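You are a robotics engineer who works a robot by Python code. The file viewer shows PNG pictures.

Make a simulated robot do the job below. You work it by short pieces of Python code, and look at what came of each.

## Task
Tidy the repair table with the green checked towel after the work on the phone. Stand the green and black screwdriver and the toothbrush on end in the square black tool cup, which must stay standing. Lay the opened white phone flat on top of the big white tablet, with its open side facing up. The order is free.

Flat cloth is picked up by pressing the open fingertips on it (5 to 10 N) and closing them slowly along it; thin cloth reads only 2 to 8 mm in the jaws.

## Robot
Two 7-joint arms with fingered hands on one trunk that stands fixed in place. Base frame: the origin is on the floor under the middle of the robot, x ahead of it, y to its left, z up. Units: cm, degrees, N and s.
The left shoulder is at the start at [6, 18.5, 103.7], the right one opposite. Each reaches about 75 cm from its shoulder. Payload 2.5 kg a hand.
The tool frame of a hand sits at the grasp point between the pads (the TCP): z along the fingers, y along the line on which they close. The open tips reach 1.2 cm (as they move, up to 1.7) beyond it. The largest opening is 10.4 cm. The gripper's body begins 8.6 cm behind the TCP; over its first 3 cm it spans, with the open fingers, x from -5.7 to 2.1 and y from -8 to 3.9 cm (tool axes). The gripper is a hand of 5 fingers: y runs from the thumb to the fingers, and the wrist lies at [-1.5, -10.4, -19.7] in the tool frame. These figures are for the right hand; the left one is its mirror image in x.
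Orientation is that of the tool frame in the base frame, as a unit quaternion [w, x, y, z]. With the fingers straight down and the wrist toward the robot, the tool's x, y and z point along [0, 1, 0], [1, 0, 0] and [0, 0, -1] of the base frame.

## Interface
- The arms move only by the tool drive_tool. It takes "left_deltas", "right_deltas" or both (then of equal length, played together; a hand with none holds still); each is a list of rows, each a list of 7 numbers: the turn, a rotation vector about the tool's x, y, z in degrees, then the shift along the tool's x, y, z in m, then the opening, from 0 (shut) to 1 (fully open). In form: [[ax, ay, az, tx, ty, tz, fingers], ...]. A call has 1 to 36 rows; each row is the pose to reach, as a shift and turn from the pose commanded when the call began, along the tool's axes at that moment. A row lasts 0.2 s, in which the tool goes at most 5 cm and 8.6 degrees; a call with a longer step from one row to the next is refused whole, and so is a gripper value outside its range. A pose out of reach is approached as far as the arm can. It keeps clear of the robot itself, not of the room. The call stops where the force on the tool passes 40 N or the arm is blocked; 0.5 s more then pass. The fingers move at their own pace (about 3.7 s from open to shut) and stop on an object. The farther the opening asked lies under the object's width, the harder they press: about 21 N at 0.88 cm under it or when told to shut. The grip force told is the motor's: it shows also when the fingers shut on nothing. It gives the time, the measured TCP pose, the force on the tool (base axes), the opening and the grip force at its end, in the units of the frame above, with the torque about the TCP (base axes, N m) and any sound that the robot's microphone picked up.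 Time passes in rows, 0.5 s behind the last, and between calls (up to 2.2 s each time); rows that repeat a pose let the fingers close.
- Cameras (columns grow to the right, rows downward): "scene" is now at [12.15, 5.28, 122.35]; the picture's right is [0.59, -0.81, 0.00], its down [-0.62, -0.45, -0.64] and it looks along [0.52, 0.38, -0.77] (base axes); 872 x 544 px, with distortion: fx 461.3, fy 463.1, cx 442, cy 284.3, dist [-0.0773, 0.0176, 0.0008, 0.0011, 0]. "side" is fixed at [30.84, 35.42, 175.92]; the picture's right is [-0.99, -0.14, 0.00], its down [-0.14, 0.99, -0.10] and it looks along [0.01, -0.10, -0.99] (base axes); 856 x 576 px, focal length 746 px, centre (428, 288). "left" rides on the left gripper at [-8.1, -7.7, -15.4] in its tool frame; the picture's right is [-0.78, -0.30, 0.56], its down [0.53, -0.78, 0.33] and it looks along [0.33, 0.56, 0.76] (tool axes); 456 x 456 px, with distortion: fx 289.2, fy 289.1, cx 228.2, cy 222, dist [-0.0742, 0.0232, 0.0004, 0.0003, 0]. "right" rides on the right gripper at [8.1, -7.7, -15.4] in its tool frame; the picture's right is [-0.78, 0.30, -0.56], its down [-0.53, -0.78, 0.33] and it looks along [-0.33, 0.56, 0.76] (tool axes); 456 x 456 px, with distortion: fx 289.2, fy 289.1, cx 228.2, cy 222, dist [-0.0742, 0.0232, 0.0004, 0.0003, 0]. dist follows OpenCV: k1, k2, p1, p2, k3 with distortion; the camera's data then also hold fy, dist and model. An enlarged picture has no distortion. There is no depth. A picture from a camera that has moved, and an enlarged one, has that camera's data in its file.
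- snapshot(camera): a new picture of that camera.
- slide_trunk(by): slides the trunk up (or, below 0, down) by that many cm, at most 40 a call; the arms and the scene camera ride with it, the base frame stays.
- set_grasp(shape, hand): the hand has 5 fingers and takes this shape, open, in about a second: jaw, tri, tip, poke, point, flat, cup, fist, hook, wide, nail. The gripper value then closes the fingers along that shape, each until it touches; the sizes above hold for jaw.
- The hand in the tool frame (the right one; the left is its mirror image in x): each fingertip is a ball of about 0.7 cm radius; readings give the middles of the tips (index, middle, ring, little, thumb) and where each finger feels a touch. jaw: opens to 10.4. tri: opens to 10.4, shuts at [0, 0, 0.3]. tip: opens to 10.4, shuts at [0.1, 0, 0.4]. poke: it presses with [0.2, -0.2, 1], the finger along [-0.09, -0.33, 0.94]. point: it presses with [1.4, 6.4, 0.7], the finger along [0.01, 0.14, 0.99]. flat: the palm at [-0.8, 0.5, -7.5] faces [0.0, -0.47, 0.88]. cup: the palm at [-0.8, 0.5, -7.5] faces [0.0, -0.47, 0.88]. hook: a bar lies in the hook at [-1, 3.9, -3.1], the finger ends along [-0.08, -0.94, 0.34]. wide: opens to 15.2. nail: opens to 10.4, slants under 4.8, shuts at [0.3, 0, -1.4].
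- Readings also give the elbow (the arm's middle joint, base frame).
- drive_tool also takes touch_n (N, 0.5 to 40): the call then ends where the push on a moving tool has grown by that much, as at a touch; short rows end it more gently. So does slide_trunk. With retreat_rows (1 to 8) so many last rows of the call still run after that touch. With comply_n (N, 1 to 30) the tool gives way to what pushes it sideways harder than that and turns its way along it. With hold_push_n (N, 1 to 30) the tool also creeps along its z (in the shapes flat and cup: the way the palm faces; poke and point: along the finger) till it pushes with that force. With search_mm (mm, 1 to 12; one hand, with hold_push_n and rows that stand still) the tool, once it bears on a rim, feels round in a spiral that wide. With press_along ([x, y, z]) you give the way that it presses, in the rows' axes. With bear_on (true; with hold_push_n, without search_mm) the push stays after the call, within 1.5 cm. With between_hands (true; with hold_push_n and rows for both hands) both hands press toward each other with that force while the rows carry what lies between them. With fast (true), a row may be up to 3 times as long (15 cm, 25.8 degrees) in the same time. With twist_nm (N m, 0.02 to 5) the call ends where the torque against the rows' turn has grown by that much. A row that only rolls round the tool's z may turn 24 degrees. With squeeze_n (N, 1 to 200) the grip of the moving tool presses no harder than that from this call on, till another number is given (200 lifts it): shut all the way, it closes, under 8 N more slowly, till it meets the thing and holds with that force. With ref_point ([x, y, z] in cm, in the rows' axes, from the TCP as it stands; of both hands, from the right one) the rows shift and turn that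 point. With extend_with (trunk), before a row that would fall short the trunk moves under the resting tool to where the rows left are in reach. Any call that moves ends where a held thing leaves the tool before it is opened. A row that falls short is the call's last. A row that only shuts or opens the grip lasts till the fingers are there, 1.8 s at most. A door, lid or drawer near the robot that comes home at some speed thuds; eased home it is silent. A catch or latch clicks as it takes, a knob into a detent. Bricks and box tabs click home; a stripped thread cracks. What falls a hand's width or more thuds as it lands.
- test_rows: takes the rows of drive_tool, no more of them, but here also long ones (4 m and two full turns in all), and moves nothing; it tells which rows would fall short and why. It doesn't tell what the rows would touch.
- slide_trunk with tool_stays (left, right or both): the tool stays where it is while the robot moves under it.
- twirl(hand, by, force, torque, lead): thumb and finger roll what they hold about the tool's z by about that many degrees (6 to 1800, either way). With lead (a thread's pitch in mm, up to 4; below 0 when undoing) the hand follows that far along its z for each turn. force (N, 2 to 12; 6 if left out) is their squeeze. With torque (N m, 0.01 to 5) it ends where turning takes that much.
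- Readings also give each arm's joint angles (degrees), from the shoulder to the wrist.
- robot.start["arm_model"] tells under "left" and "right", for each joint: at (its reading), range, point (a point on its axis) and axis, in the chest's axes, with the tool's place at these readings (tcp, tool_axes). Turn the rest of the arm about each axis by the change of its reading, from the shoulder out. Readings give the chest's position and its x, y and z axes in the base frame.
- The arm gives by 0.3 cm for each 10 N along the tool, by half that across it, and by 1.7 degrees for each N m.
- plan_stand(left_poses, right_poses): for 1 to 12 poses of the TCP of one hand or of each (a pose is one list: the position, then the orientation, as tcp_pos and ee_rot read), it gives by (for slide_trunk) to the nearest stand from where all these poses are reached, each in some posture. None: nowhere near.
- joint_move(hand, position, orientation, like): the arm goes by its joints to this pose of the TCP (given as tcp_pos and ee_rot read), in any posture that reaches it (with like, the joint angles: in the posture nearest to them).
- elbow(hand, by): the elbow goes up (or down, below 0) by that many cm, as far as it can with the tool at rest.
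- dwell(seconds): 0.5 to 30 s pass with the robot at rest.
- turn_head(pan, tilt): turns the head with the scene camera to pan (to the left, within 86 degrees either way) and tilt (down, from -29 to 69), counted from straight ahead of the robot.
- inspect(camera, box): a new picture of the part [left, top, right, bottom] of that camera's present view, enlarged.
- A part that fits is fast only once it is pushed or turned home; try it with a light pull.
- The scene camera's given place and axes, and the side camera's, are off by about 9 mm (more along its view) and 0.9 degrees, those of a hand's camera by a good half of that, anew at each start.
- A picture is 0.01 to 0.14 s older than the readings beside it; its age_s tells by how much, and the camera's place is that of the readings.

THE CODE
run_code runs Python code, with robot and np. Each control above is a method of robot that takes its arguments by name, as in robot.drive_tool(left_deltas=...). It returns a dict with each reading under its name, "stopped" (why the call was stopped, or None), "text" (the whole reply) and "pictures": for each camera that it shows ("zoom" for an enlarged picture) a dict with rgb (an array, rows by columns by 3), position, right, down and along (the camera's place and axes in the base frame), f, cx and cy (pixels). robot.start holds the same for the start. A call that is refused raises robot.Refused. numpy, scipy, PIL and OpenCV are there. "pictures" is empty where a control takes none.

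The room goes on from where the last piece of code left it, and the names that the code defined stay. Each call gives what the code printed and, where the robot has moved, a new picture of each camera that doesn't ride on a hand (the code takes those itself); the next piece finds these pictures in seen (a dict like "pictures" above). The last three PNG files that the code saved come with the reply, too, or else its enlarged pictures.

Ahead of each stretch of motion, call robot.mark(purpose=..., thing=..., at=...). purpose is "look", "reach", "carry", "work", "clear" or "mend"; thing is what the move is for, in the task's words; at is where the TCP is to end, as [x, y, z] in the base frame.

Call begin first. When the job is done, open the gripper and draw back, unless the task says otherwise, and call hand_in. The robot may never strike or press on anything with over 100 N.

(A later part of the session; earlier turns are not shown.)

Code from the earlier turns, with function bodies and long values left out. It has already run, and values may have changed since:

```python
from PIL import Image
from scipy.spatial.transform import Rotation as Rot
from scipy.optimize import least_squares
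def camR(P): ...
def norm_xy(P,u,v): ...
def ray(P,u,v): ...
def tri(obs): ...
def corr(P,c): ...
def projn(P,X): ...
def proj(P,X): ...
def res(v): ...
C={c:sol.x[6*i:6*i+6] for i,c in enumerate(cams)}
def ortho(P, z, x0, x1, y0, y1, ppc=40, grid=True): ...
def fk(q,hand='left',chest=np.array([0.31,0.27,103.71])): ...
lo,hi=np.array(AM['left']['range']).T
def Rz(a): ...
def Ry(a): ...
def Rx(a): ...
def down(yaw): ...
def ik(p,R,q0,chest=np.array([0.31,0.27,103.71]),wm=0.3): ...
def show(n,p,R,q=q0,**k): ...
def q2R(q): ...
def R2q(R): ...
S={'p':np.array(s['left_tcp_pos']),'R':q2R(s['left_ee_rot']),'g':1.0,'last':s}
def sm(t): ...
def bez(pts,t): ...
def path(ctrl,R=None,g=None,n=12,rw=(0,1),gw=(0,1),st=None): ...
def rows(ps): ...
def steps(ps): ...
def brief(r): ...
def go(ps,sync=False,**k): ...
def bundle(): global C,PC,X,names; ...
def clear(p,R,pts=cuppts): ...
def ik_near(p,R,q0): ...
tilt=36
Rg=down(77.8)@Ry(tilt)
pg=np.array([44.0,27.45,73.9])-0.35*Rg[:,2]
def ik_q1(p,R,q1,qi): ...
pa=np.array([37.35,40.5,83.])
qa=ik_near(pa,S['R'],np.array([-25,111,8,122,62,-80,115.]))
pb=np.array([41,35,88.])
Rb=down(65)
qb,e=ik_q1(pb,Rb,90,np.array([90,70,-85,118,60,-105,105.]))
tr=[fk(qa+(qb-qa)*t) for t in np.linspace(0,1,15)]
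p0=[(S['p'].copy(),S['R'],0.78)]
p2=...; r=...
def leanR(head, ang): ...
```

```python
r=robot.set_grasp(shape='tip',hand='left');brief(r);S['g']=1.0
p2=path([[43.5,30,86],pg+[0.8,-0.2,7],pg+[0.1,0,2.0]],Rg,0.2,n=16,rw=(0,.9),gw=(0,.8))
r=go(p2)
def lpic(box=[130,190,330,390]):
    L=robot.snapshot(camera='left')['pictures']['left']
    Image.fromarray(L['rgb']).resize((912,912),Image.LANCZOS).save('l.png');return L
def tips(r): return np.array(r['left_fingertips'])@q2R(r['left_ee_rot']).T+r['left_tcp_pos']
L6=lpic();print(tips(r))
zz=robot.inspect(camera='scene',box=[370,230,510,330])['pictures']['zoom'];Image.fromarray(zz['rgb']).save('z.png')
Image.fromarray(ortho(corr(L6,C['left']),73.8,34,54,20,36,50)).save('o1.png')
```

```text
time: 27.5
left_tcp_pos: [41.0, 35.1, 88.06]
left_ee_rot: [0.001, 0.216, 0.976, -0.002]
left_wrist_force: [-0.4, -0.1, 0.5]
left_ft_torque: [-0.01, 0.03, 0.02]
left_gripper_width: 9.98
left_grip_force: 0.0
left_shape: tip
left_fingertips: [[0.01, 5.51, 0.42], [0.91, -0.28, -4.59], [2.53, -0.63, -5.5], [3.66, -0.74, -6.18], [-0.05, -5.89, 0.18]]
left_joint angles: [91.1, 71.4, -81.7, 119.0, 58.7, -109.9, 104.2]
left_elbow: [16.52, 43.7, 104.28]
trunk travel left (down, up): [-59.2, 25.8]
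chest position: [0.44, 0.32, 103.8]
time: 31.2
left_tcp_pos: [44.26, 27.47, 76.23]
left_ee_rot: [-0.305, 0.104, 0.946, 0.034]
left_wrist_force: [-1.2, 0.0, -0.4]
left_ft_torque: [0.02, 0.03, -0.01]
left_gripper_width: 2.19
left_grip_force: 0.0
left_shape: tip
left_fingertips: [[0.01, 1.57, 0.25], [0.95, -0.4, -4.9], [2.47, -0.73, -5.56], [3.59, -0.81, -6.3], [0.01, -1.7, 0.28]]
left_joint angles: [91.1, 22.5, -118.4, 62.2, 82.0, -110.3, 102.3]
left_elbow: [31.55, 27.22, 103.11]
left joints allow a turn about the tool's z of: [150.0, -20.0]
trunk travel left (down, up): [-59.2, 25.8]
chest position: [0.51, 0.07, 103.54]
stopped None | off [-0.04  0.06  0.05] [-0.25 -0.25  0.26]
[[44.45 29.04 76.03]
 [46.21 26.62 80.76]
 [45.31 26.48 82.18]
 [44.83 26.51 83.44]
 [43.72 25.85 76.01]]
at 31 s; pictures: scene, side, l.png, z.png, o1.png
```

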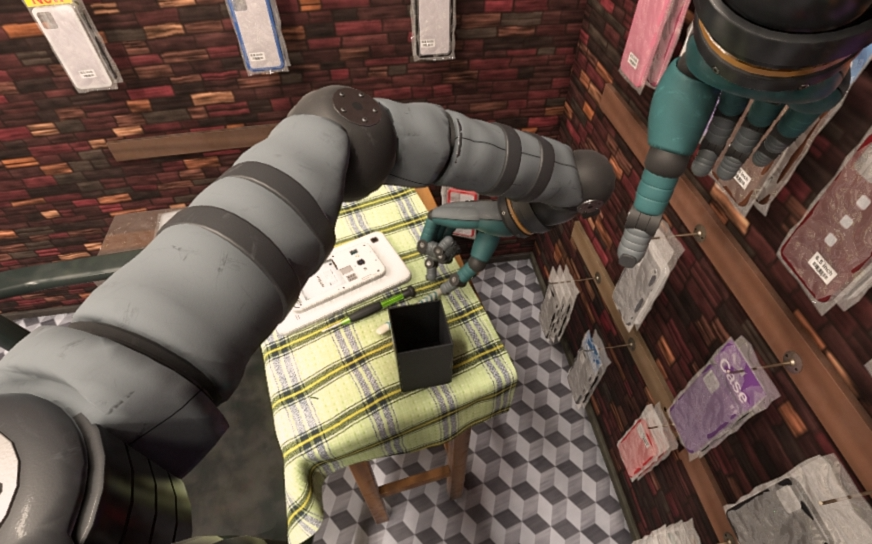

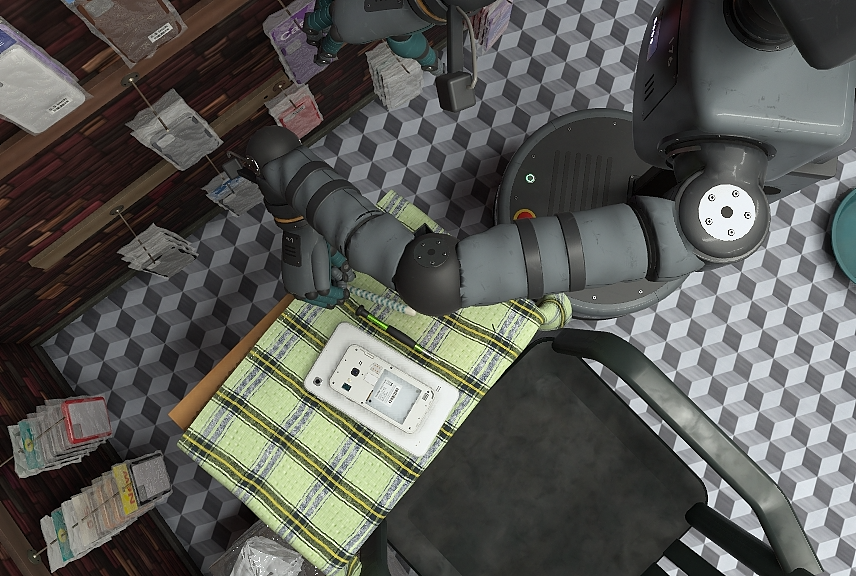

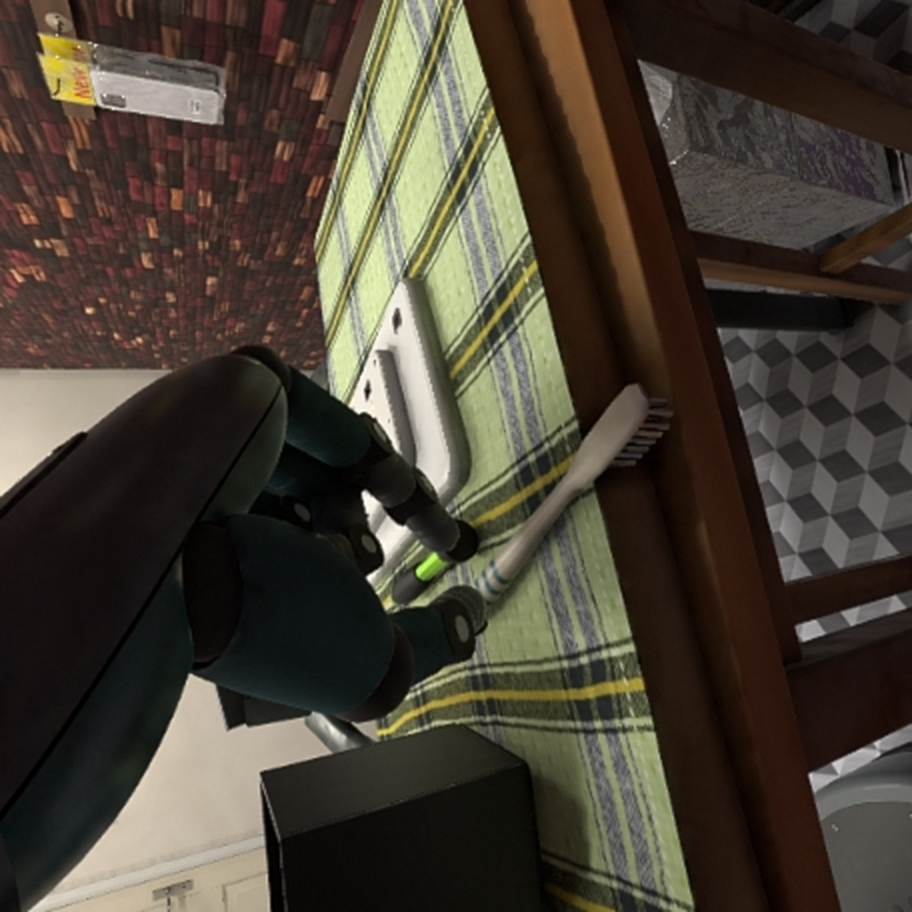

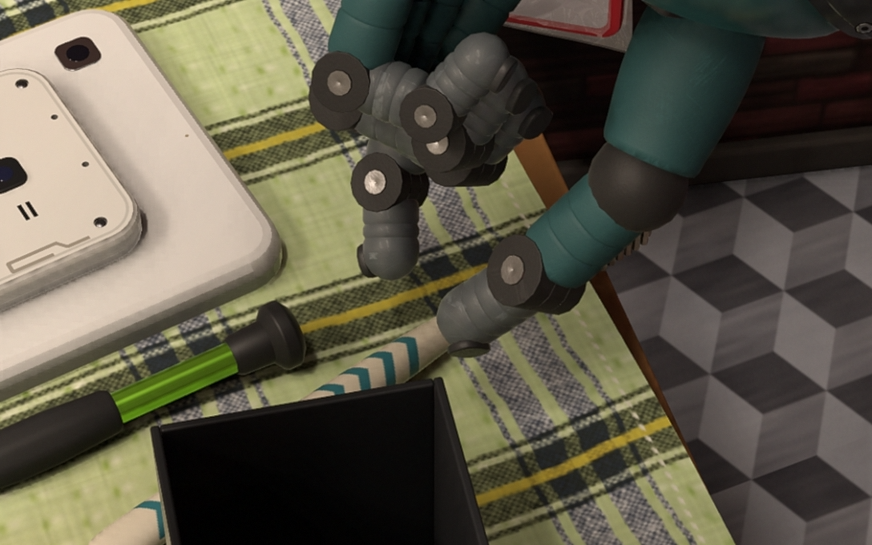

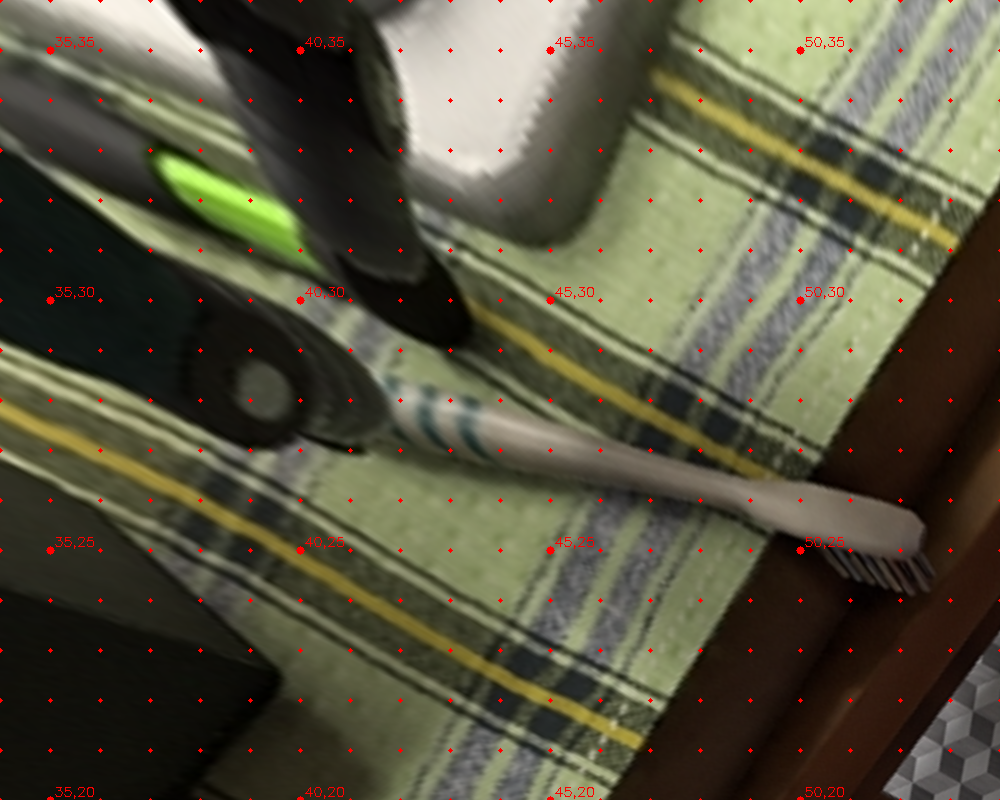

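```python
ps=[(np.array([44.2,27.35,z]),Rg,0.2) for z in [75.8,75.4,75.0,74.7,74.5,74.35,74.2,74.1,74.0,73.9]]
r=go(ps,touch_n=2);print(tips(r))
L7=lpic()
zz=robot.inspect(camera='left',box=[180,220,300,340])['pictures']['zoom'];Image.fromarray((255*(zz['rgb']/255)**0.6).astype('u1')).resize((912,912),Image.LANCZOS).save('z2.png')
zz=robot.inspect(camera='scene',box=[390,250,490,320])['pictures']['zoom'];Image.fromarray(zz['rgb']).save('z.png')
```

```text
time: 33.6
left_tcp_pos: [44.31, 27.33, 74.16]
left_ee_rot: [-0.305, 0.104, 0.946, 0.032]
left_wrist_force: [0.3, 1.1, 1.4]
left_ft_torque: [-0.02, -0.03, -0.01]
left_gripper_width: 1.93
left_grip_force: 0.1
left_shape: tip
left_fingertips: [[0.0, 1.77, 0.38], [0.83, -0.42, -4.69], [2.47, -0.73, -5.56], [3.66, -0.75, -6.25], [-0.02, -1.88, 0.42]]
left_touch: [-, -, -, -, [-0.32, -2.19, 1.28]]
left_joint angles: [88.3, 21.5, -118.3, 60.0, 81.0, -108.6, 102.5]
left_elbow: [31.75, 26.94, 102.15]
left joints allow a turn about the tool's z of: [150.0, -20.0]
trunk travel left (down, up): [-59.1, 25.9]
chest position: [0.51, 0.05, 103.53]
stopped in row 10 (left hand): the force on the tool changed by as much as was asked; the commanded pose now lies on the row's line, as far along as the tool got
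stopped stopped in row 10 (left hand): the force on the tool changed by as much as was asked; the commanded pose now lies on the row's line, as far along as the tool got | off [ 0.11 -0.02  0.26] [-0.04 -0.28  0.34]
[[44.48 29.11 73.85]
 [46.24 26.49 78.45]
 [45.37 26.37 80.12]
 [44.81 26.47 81.37]
 [43.68 25.54 73.81]]
at 34 s; pictures: scene, side, l.png, z2.png, z.png
```

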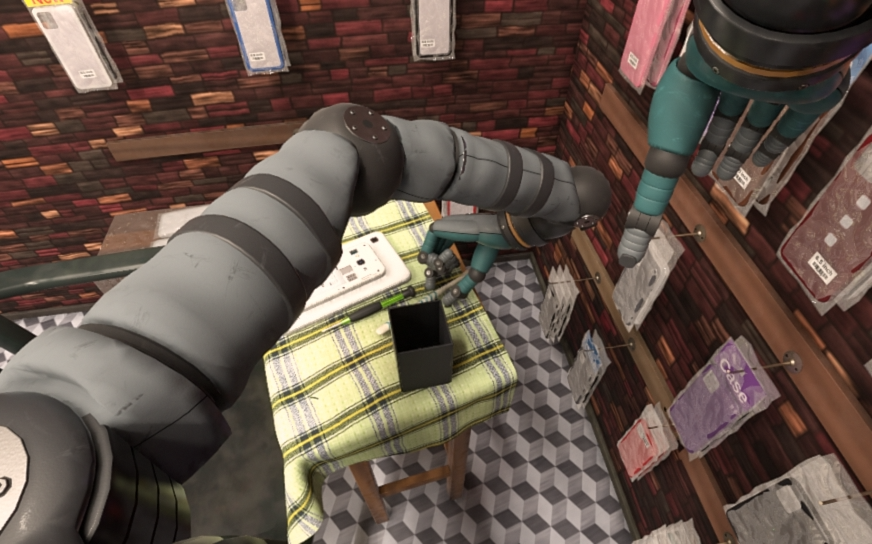

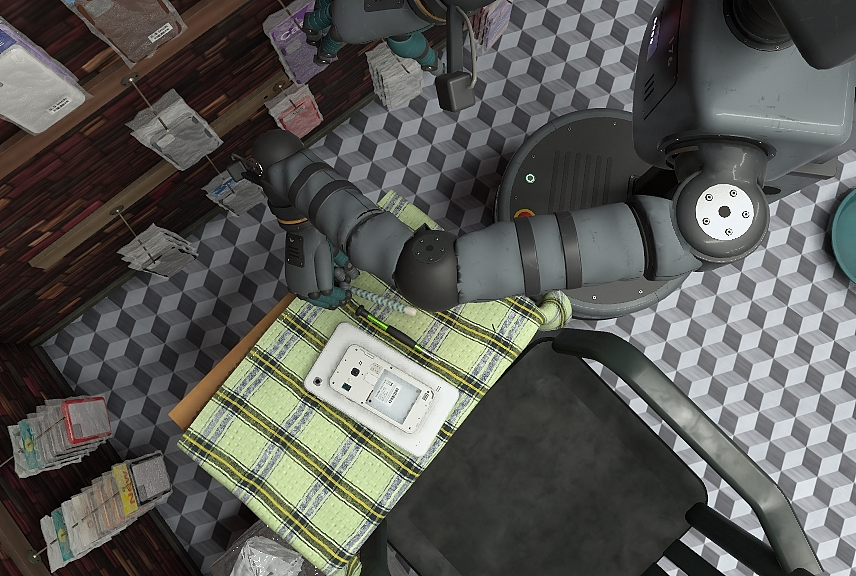

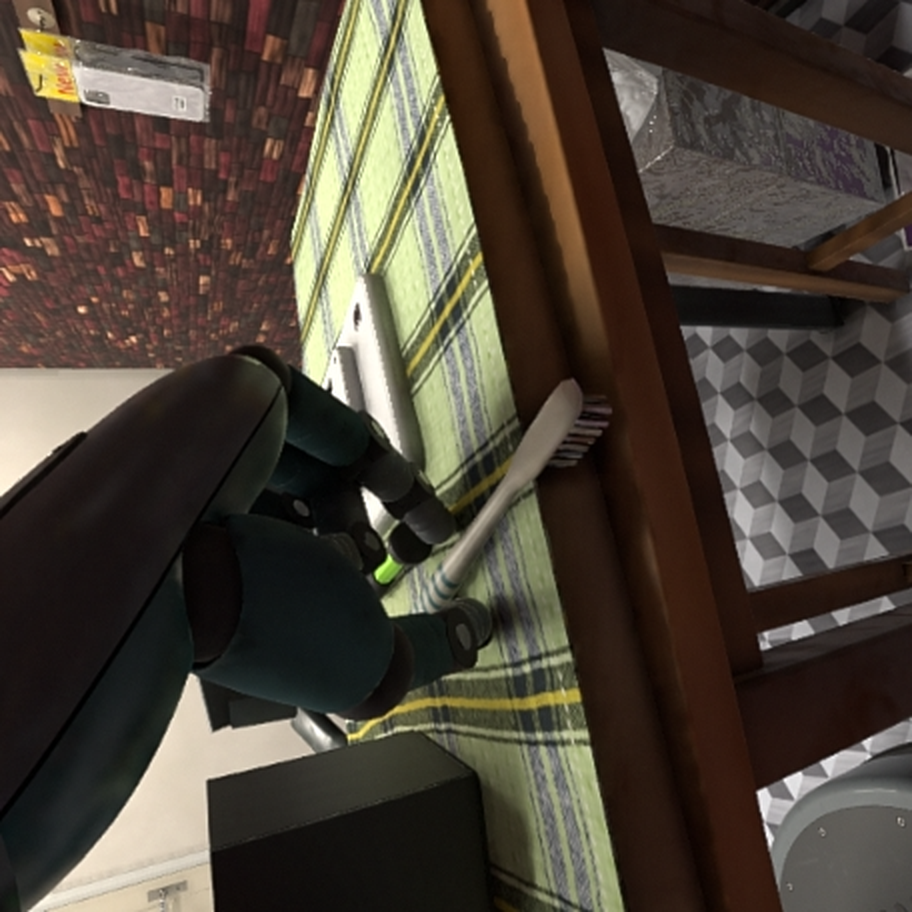

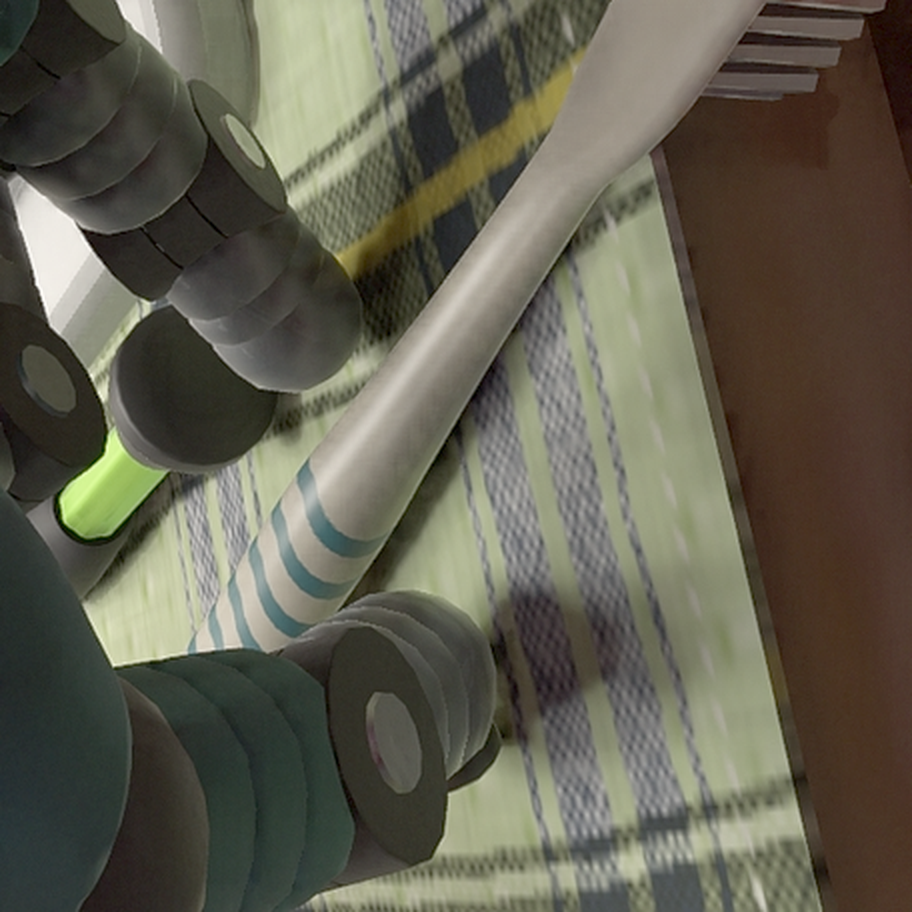

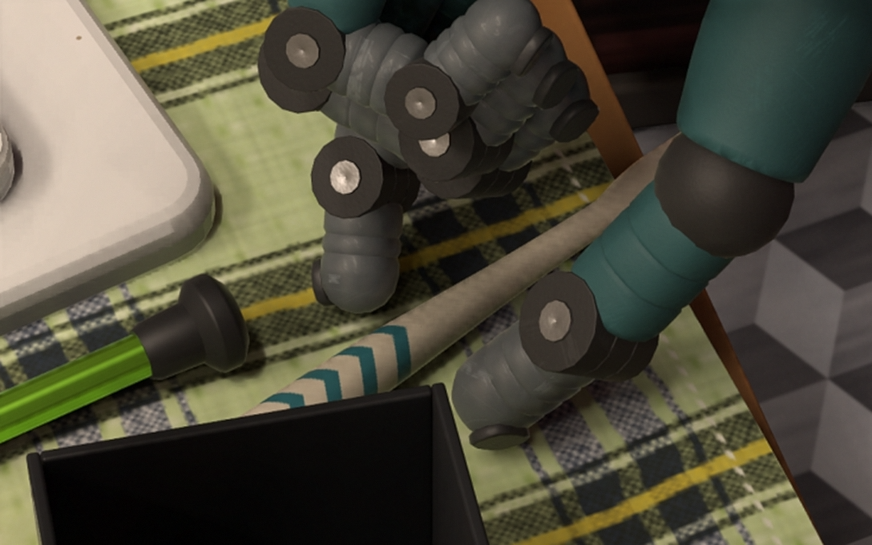

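```python
p=S['p']+[0,0,0.03]
r=go([(p,Rg,g) for g in (0.15,0.1,0.0,0.0,0.0)],squeeze_n=9);print(tips(r))
def zl(box=[180,220,300,340],name='z2.png'):
    zz=robot.inspect(camera='left',box=box)['pictures']['zoom'];Image.fromarray((255*(zz['rgb']/255)**0.6).astype('u1')).resize((912,912),Image.LANCZOS).save(name);return zz
def zc(cam,box,name='z.png',gam=1):
    zz=robot.inspect(camera=cam,box=box)['pictures']['zoom'];Image.fromarray((255*(zz['rgb']/255)**gam).astype('u1')).save(name);return zz
zl();zc('scene',[390,250,490,320]);
```

```text
time: 36.0
left_tcp_pos: [44.21, 27.31, 74.28]
left_ee_rot: [-0.305, 0.104, 0.946, 0.034]
left_wrist_force: [0.2, -0.8, 2.2]
left_mean force: [0.4, 0.11, 0.76]
left_ft_torque: [0.0, 0.03, 0.02]
left_gripper_width: 0.97
left_grip_force: 8.4
left_shape: tip
left_fingertips: [[-0.04, 0.78, 0.24], [0.73, -0.35, -5.81], [2.51, -0.59, -6.42], [3.63, -0.67, -7.1], [0.01, -0.82, 0.17]]
left_touch: [[-0.28, 0.4, 0.51], -, -, -, [-0.18, -0.38, 0.52]]
left_joint angles: [88.4, 21.7, -118.3, 60.4, 81.0, -108.7, 102.7]
left_elbow: [31.75, 26.94, 102.15]
left joints allow a turn about the tool's z of: [150.0, -20.0]
trunk travel left (down, up): [-59.1, 25.9]
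chest position: [0.49, 0.05, 103.54]
stopped None | off [-0.1  -0.02  0.09] [-0.25 -0.25  0.26]
[[44.27 28.09 74.06]
 [46.87 26.35 79.42]
 [45.75 26.36 80.96]
 [45.24 26.39 82.16]
 [43.93 26.53 74.15]]
at 36 s; pictures: scene, side, z2.png, z.png
```

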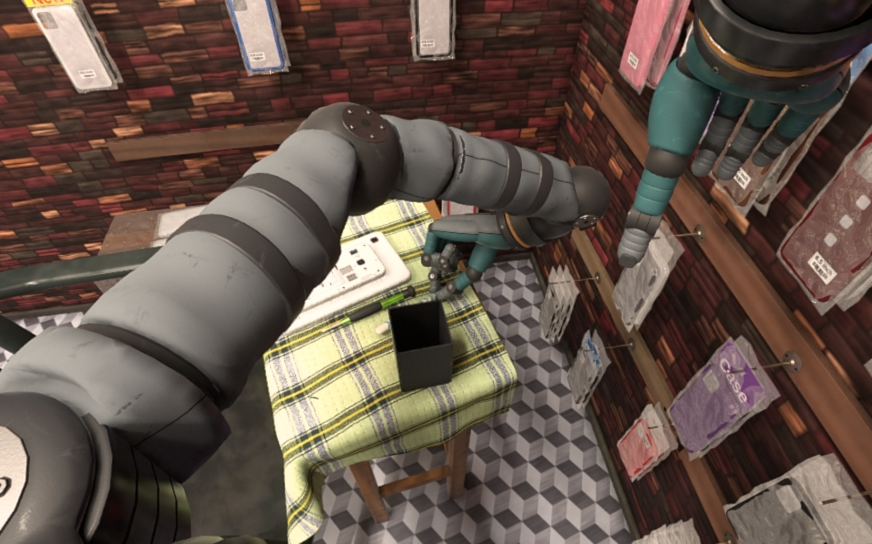

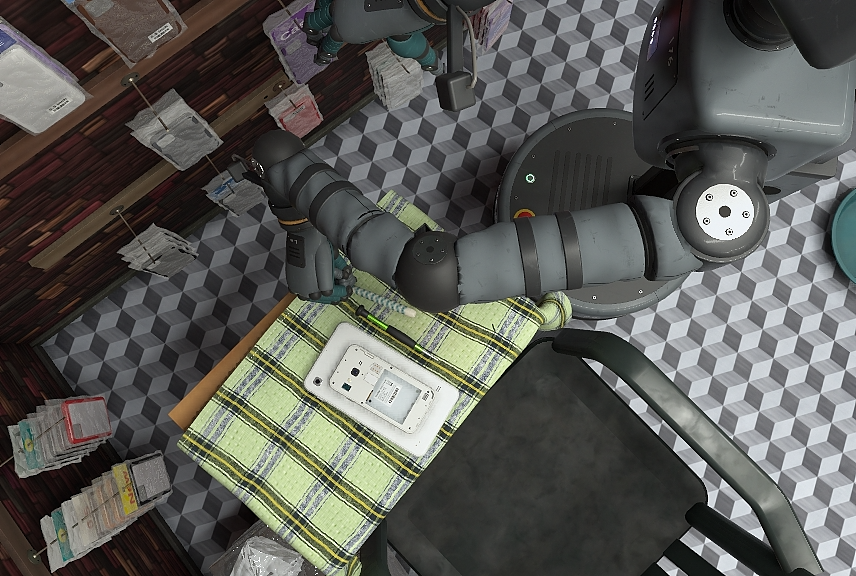

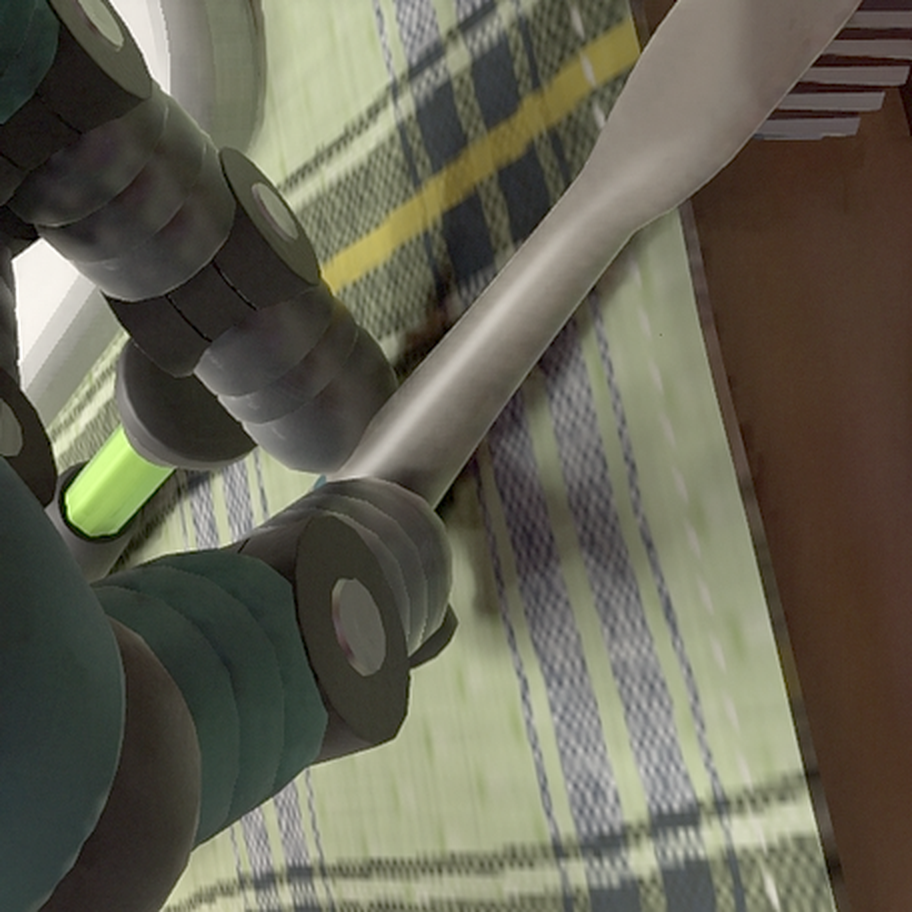

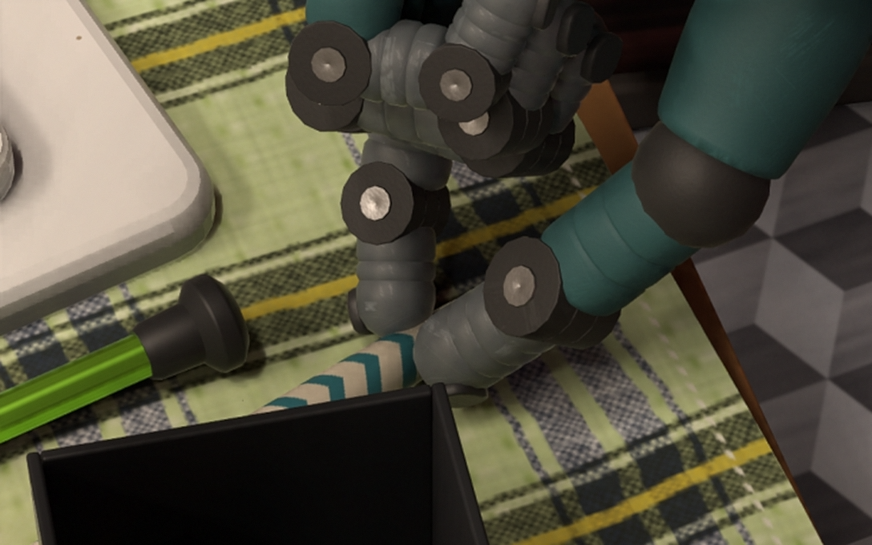

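```python
dtb=np.array([0.977,-0.211,0])
Rg2=Rot.from_rotvec(np.radians(-10)*dtb).as_matrix()@Rg
robot.mark(purpose='mend',thing='toothbrush',at=[44.05,27.4,73.9])
p=S['p'].copy()
ps=[(p,Rg,0.17)]
ps+=path([[44.05,27.42,74.2]],Rg2,n=4,st=ps[-1])
ps+=[(np.array([44.05,27.42,z]),Rg2,0.17) for z in (74.1,74.0,73.9,73.8,73.7,73.6)]
print(robot.test_rows(left_deltas=rows(ps))['text'])
r=go(ps,touch_n=3.5);print(tips(r))
zl();zc('scene',[390,250,490,320]);
```

```text
every row is in reach
left fingertips at the last pose, as now bent (base frame): [[44.0, 28.2, 73.2], [46.8, 27.4, 78.8], [45.7, 27.6, 80.3], [45.3, 27.9, 81.4], [43.6, 26.7, 73.6]]
time: 38.2
left_tcp_pos: [44.11, 27.5, 74.39]
left_ee_rot: [-0.314, 0.121, 0.941, -0.029]
left_wrist_force: [0.6, 0.1, -0.4]
left_ft_torque: [0.0, 0.03, -0.01]
left_gripper_width: 1.88
left_grip_force: 0.0
left_shape: tip
left_fingertips: [[-0.15, 1.49, 0.48], [0.88, -0.25, -5.13], [2.5, -0.75, -5.76], [3.57, -0.73, -6.39], [-0.05, -1.6, 0.26]]
left_touch: [[-0.39, 1.67, 1.18], -, -, -, -]
left_joint angles: [88.7, 25.0, -115.3, 59.9, 83.1, -106.8, 97.1]
left_elbow: [31.29, 28.07, 102.3]
left joints allow a turn about the tool's z of: [140.0, -20.0]
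trunk travel left (down, up): [-59.1, 25.9]
chest position: [0.5, 0.07, 103.53]
stopped in row 6 (left hand): the force on the tool changed by as much as was asked; the commanded pose now lies on the row's line, as far along as the tool got
stopped stopped in row 6 (left hand): the force on the tool changed by as much as was asked; the commanded pose now lies on the row's line, as far along as the tool got | off [0.06 0.08 0.79] [-2.02  0.11 -1.46]
[[44.25 28.92 73.72]
 [46.45 27.36 79.05]
 [45.47 27.26 80.56]
 [45.02 27.53 81.69]
 [43.66 25.94 74.36]]
at 38 s; pictures: scene, side, z2.png, z.png
```

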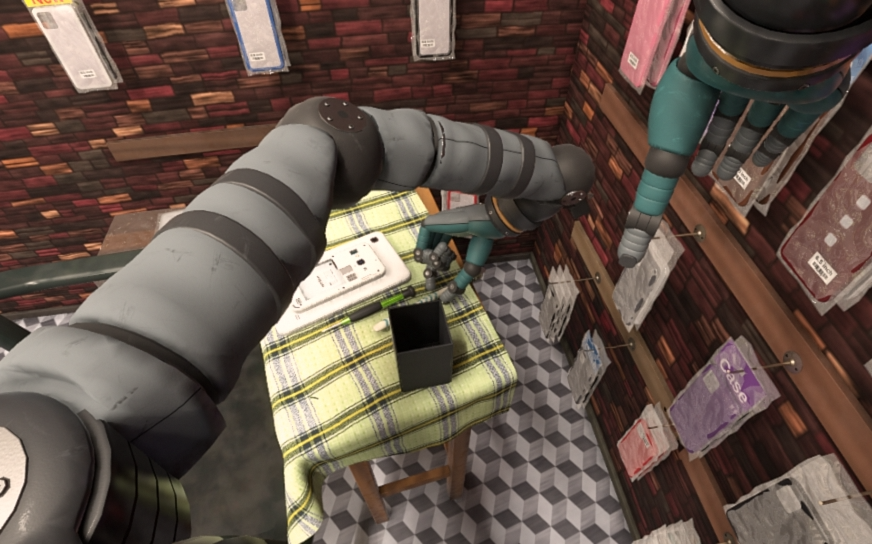

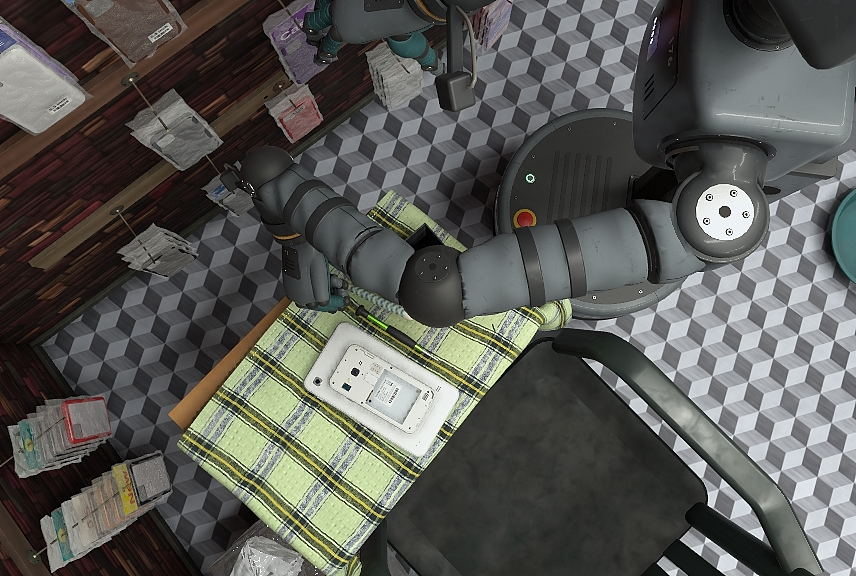

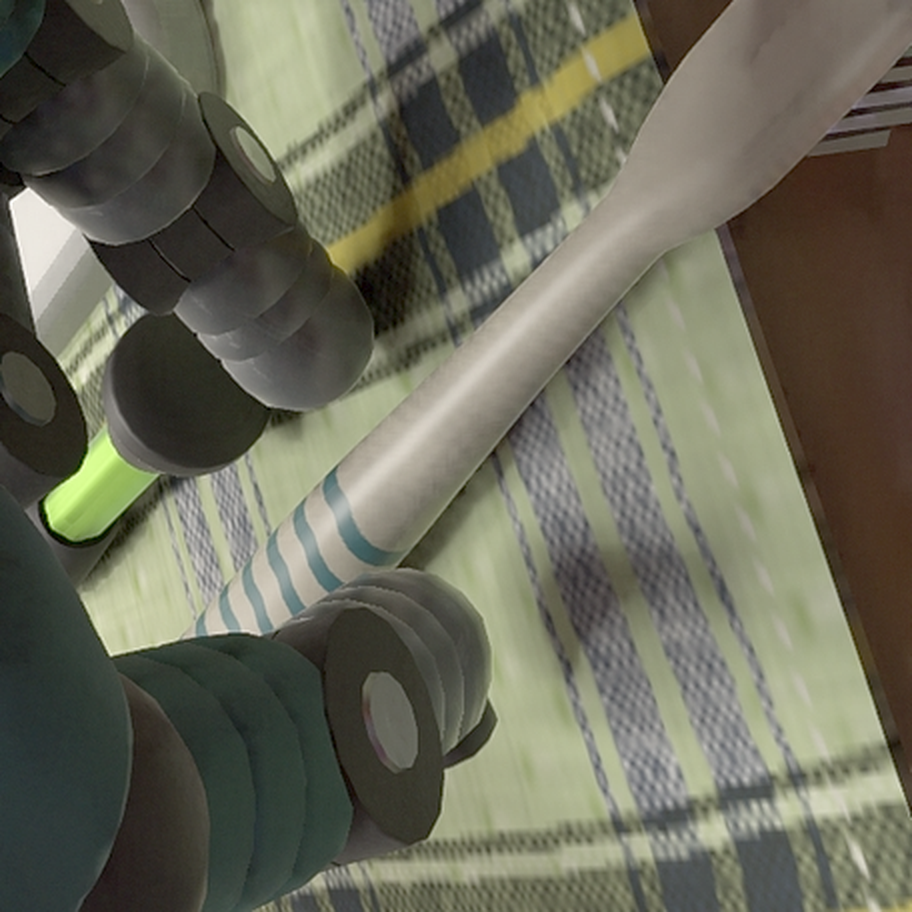

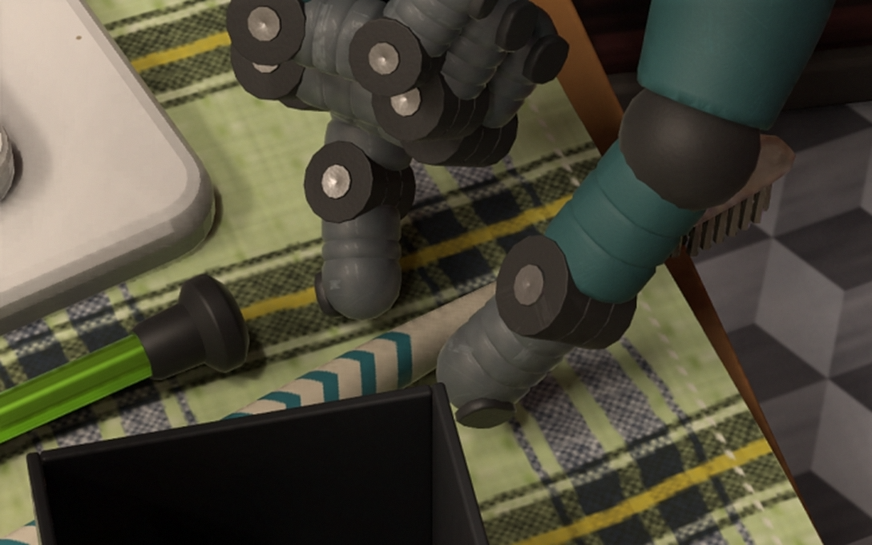

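```python
ZL=robot.inspect(camera='left',box=[170,170,340,340])['pictures']['zoom']
ZS=robot.inspect(camera='side',box=[300,260,440,350])['pictures']['zoom']
ZC=robot.inspect(camera='scene',box=[360,255,500,345])['pictures']['zoom']
ims=[ortho(corr(Z,C[c]),73.65,33,54,23,32,48) for Z,c in ((ZL,'left'),(ZS,'side'),(ZC,'scene'))]
Image.fromarray(np.vstack(ims)).save('o1.png')
print(q2R(r['left_ee_rot'])@[-0.39,1.67,1.18]+r['left_tcp_pos'],ZC['position'])
```

```text
[44.06 29.05 73.  ] [ 12.4    5.14 122.25]
at 38 s; pictures: o1.png
```

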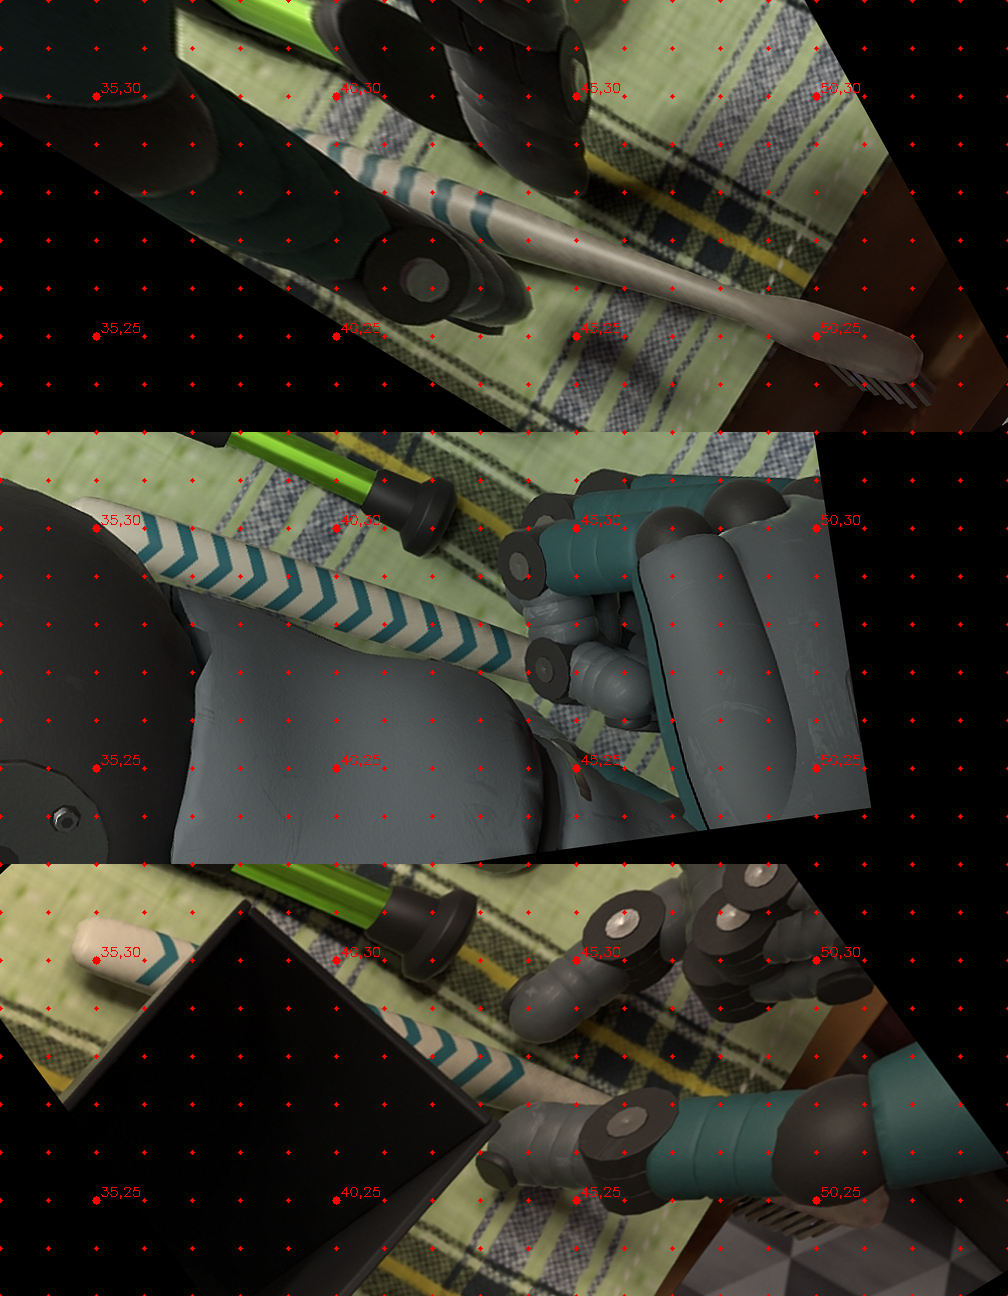

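```python
dtb=np.array([np.cos(np.radians(-17)),np.sin(np.radians(-17)),0])
Rg3=Rot.from_rotvec(np.radians(-3)*dtb).as_matrix()@down(73)@Ry(36)
ps=path([[43.66,27.36,74.25]],Rg3,n=3)
ps+=[(np.array([43.64,27.36,z]),Rg3,g) for z,g in ((74.12,0.135),(74.02,0.135),(73.95,0.135),(73.92,0.135))]
r=go(ps);print(tips(r))
zl();zc('scene',[390,250,490,320]);
```

```text
time: 39.8
left_tcp_pos: [43.75, 27.15, 74.35]
left_ee_rot: [-0.309, 0.147, 0.939, 0.024]
left_wrist_force: [1.0, -0.4, 10.2]
left_ft_torque: [0.11, -0.03, 0.01]
left_gripper_width: 1.44
left_grip_force: 0.1
left_shape: tip
left_fingertips: [[-0.12, 1.22, 0.46], [0.89, -0.4, -4.67], [2.52, -0.69, -5.51], [3.67, -0.87, -6.17], [-0.03, -1.5, 0.31]]
left_touch: [[-0.23, 1.47, 1.18], -, -, -, -]
left_joint angles: [89.1, 24.4, -117.1, 66.1, 79.4, -107.4, 101.0]
left_elbow: [31.13, 28.05, 102.38]
left joints allow a turn about the tool's z of: [140.0, -30.0]
trunk travel left (down, up): [-59.1, 25.9]
chest position: [0.35, 0.03, 103.58]
stopped None | off [ 0.11 -0.21  0.43] [-0.27  0.04 -0.27]
[[43.93 28.35 73.85]
 [45.63 26.37 78.66]
 [44.78 26.4  80.31]
 [44.23 26.44 81.53]
 [43.16 25.75 74.15]]
at 40 s; pictures: scene, side, z2.png, z.png
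```

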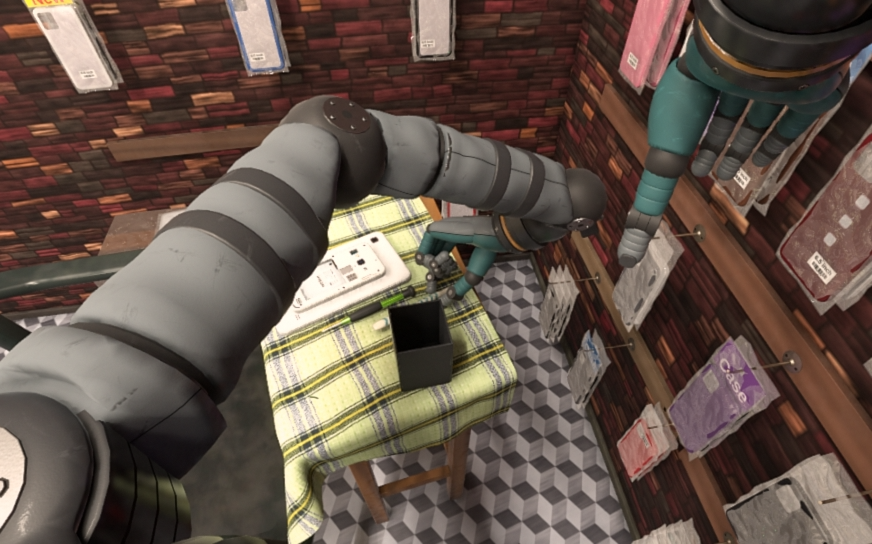

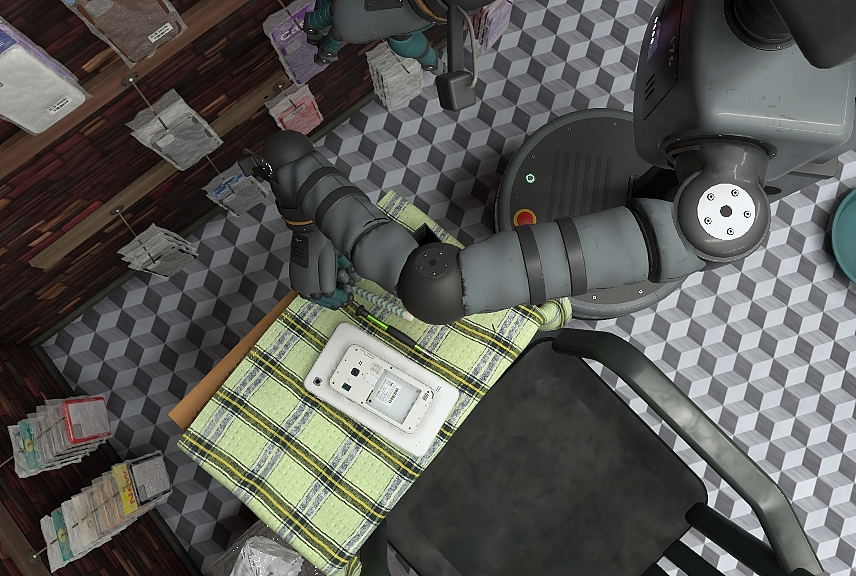

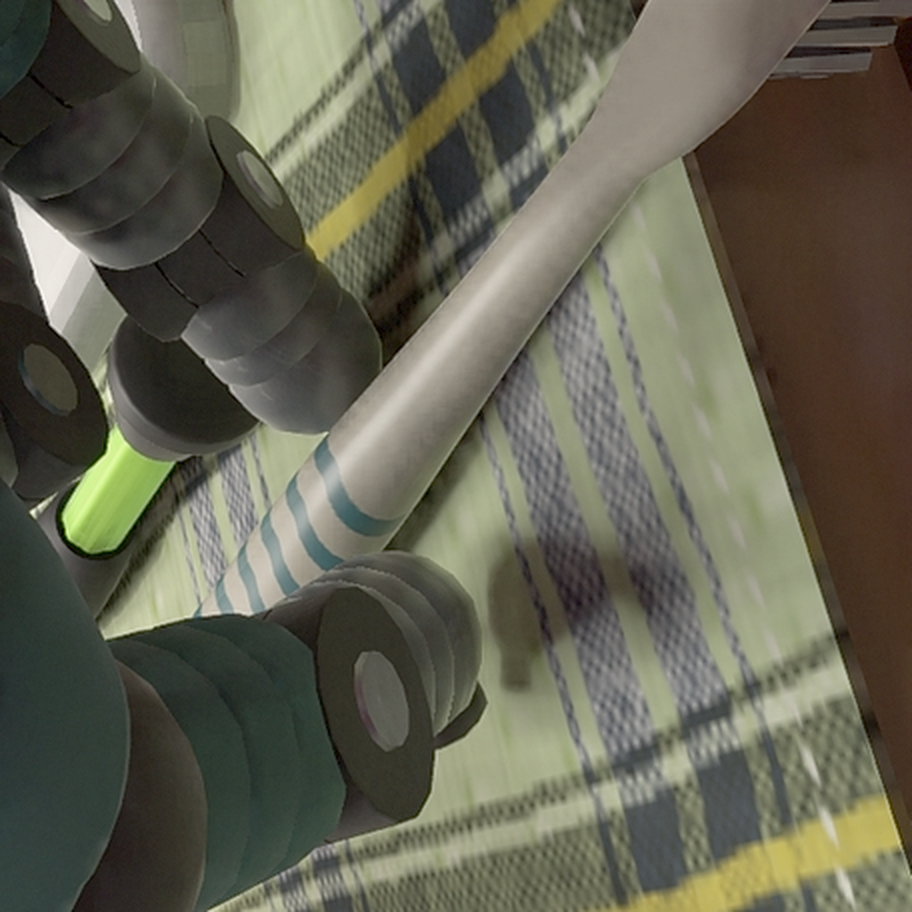

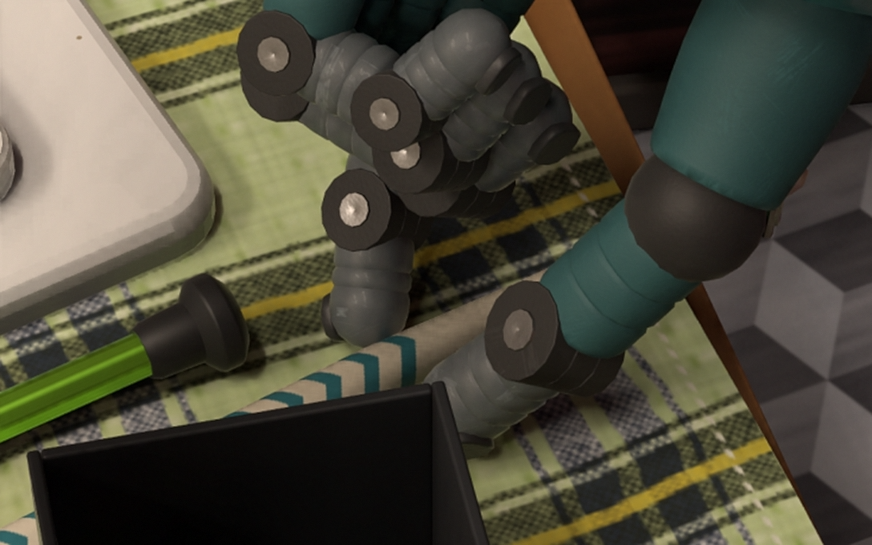

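```python
Rg4=Rot.from_rotvec(np.radians(3)*dtb).as_matrix()@down(73)@Ry(36)
p=S['p']+[0.07,0.25,0]
ps=path([p],Rg4,n=3)
ps+=[(p-[0,0,dz],Rg4,g) for dz,g in ((0.03,0.1),(0.06,0.0),(0.06,0),(0.06,0))]
r=go(ps,squeeze_n=6);print(tips(r))
zl();zc('scene',[390,250,490,320]);
```

```text
time: 41.9
left_tcp_pos: [43.71, 27.55, 74.1]
left_ee_rot: [-0.3, 0.133, 0.942, 0.071]
left_wrist_force: [0.2, 0.1, 6.6]
left_mean force: [0.46, -0.49, 6.59]
left_ft_torque: [0.05, 0.0, 0.0]
left_gripper_width: 1.02
left_grip_force: 5.9
left_shape: tip
left_fingertips: [[-0.12, 0.77, 0.34], [0.79, -0.36, -5.52], [2.36, -0.72, -6.36], [3.56, -0.84, -6.92], [0.13, -0.95, 0.22]]
left_touch: [[-0.31, 0.71, 0.77], -, -, -, [0.05, -0.72, 0.6]]
left_joint angles: [88.5, 22.6, -118.8, 66.7, 77.0, -109.1, 105.2]
left_elbow: [31.54, 27.35, 101.71]
left joints allow a turn about the tool's z of: [150.0, -30.0]
trunk travel left (down, up): [-59.1, 25.9]
chest position: [0.36, 0.05, 103.57]
stopped None | off [ 0.   -0.06  0.24] [-0.12 -0.21  0.  ]
[[43.84 28.33 73.8 ]
 [46.   26.19 79.01]
 [45.12 26.   80.59]
 [44.45 26.01 81.74]
 [43.21 26.72 73.95]]
at 42 s; pictures: scene, side, z2.png, z.png
```

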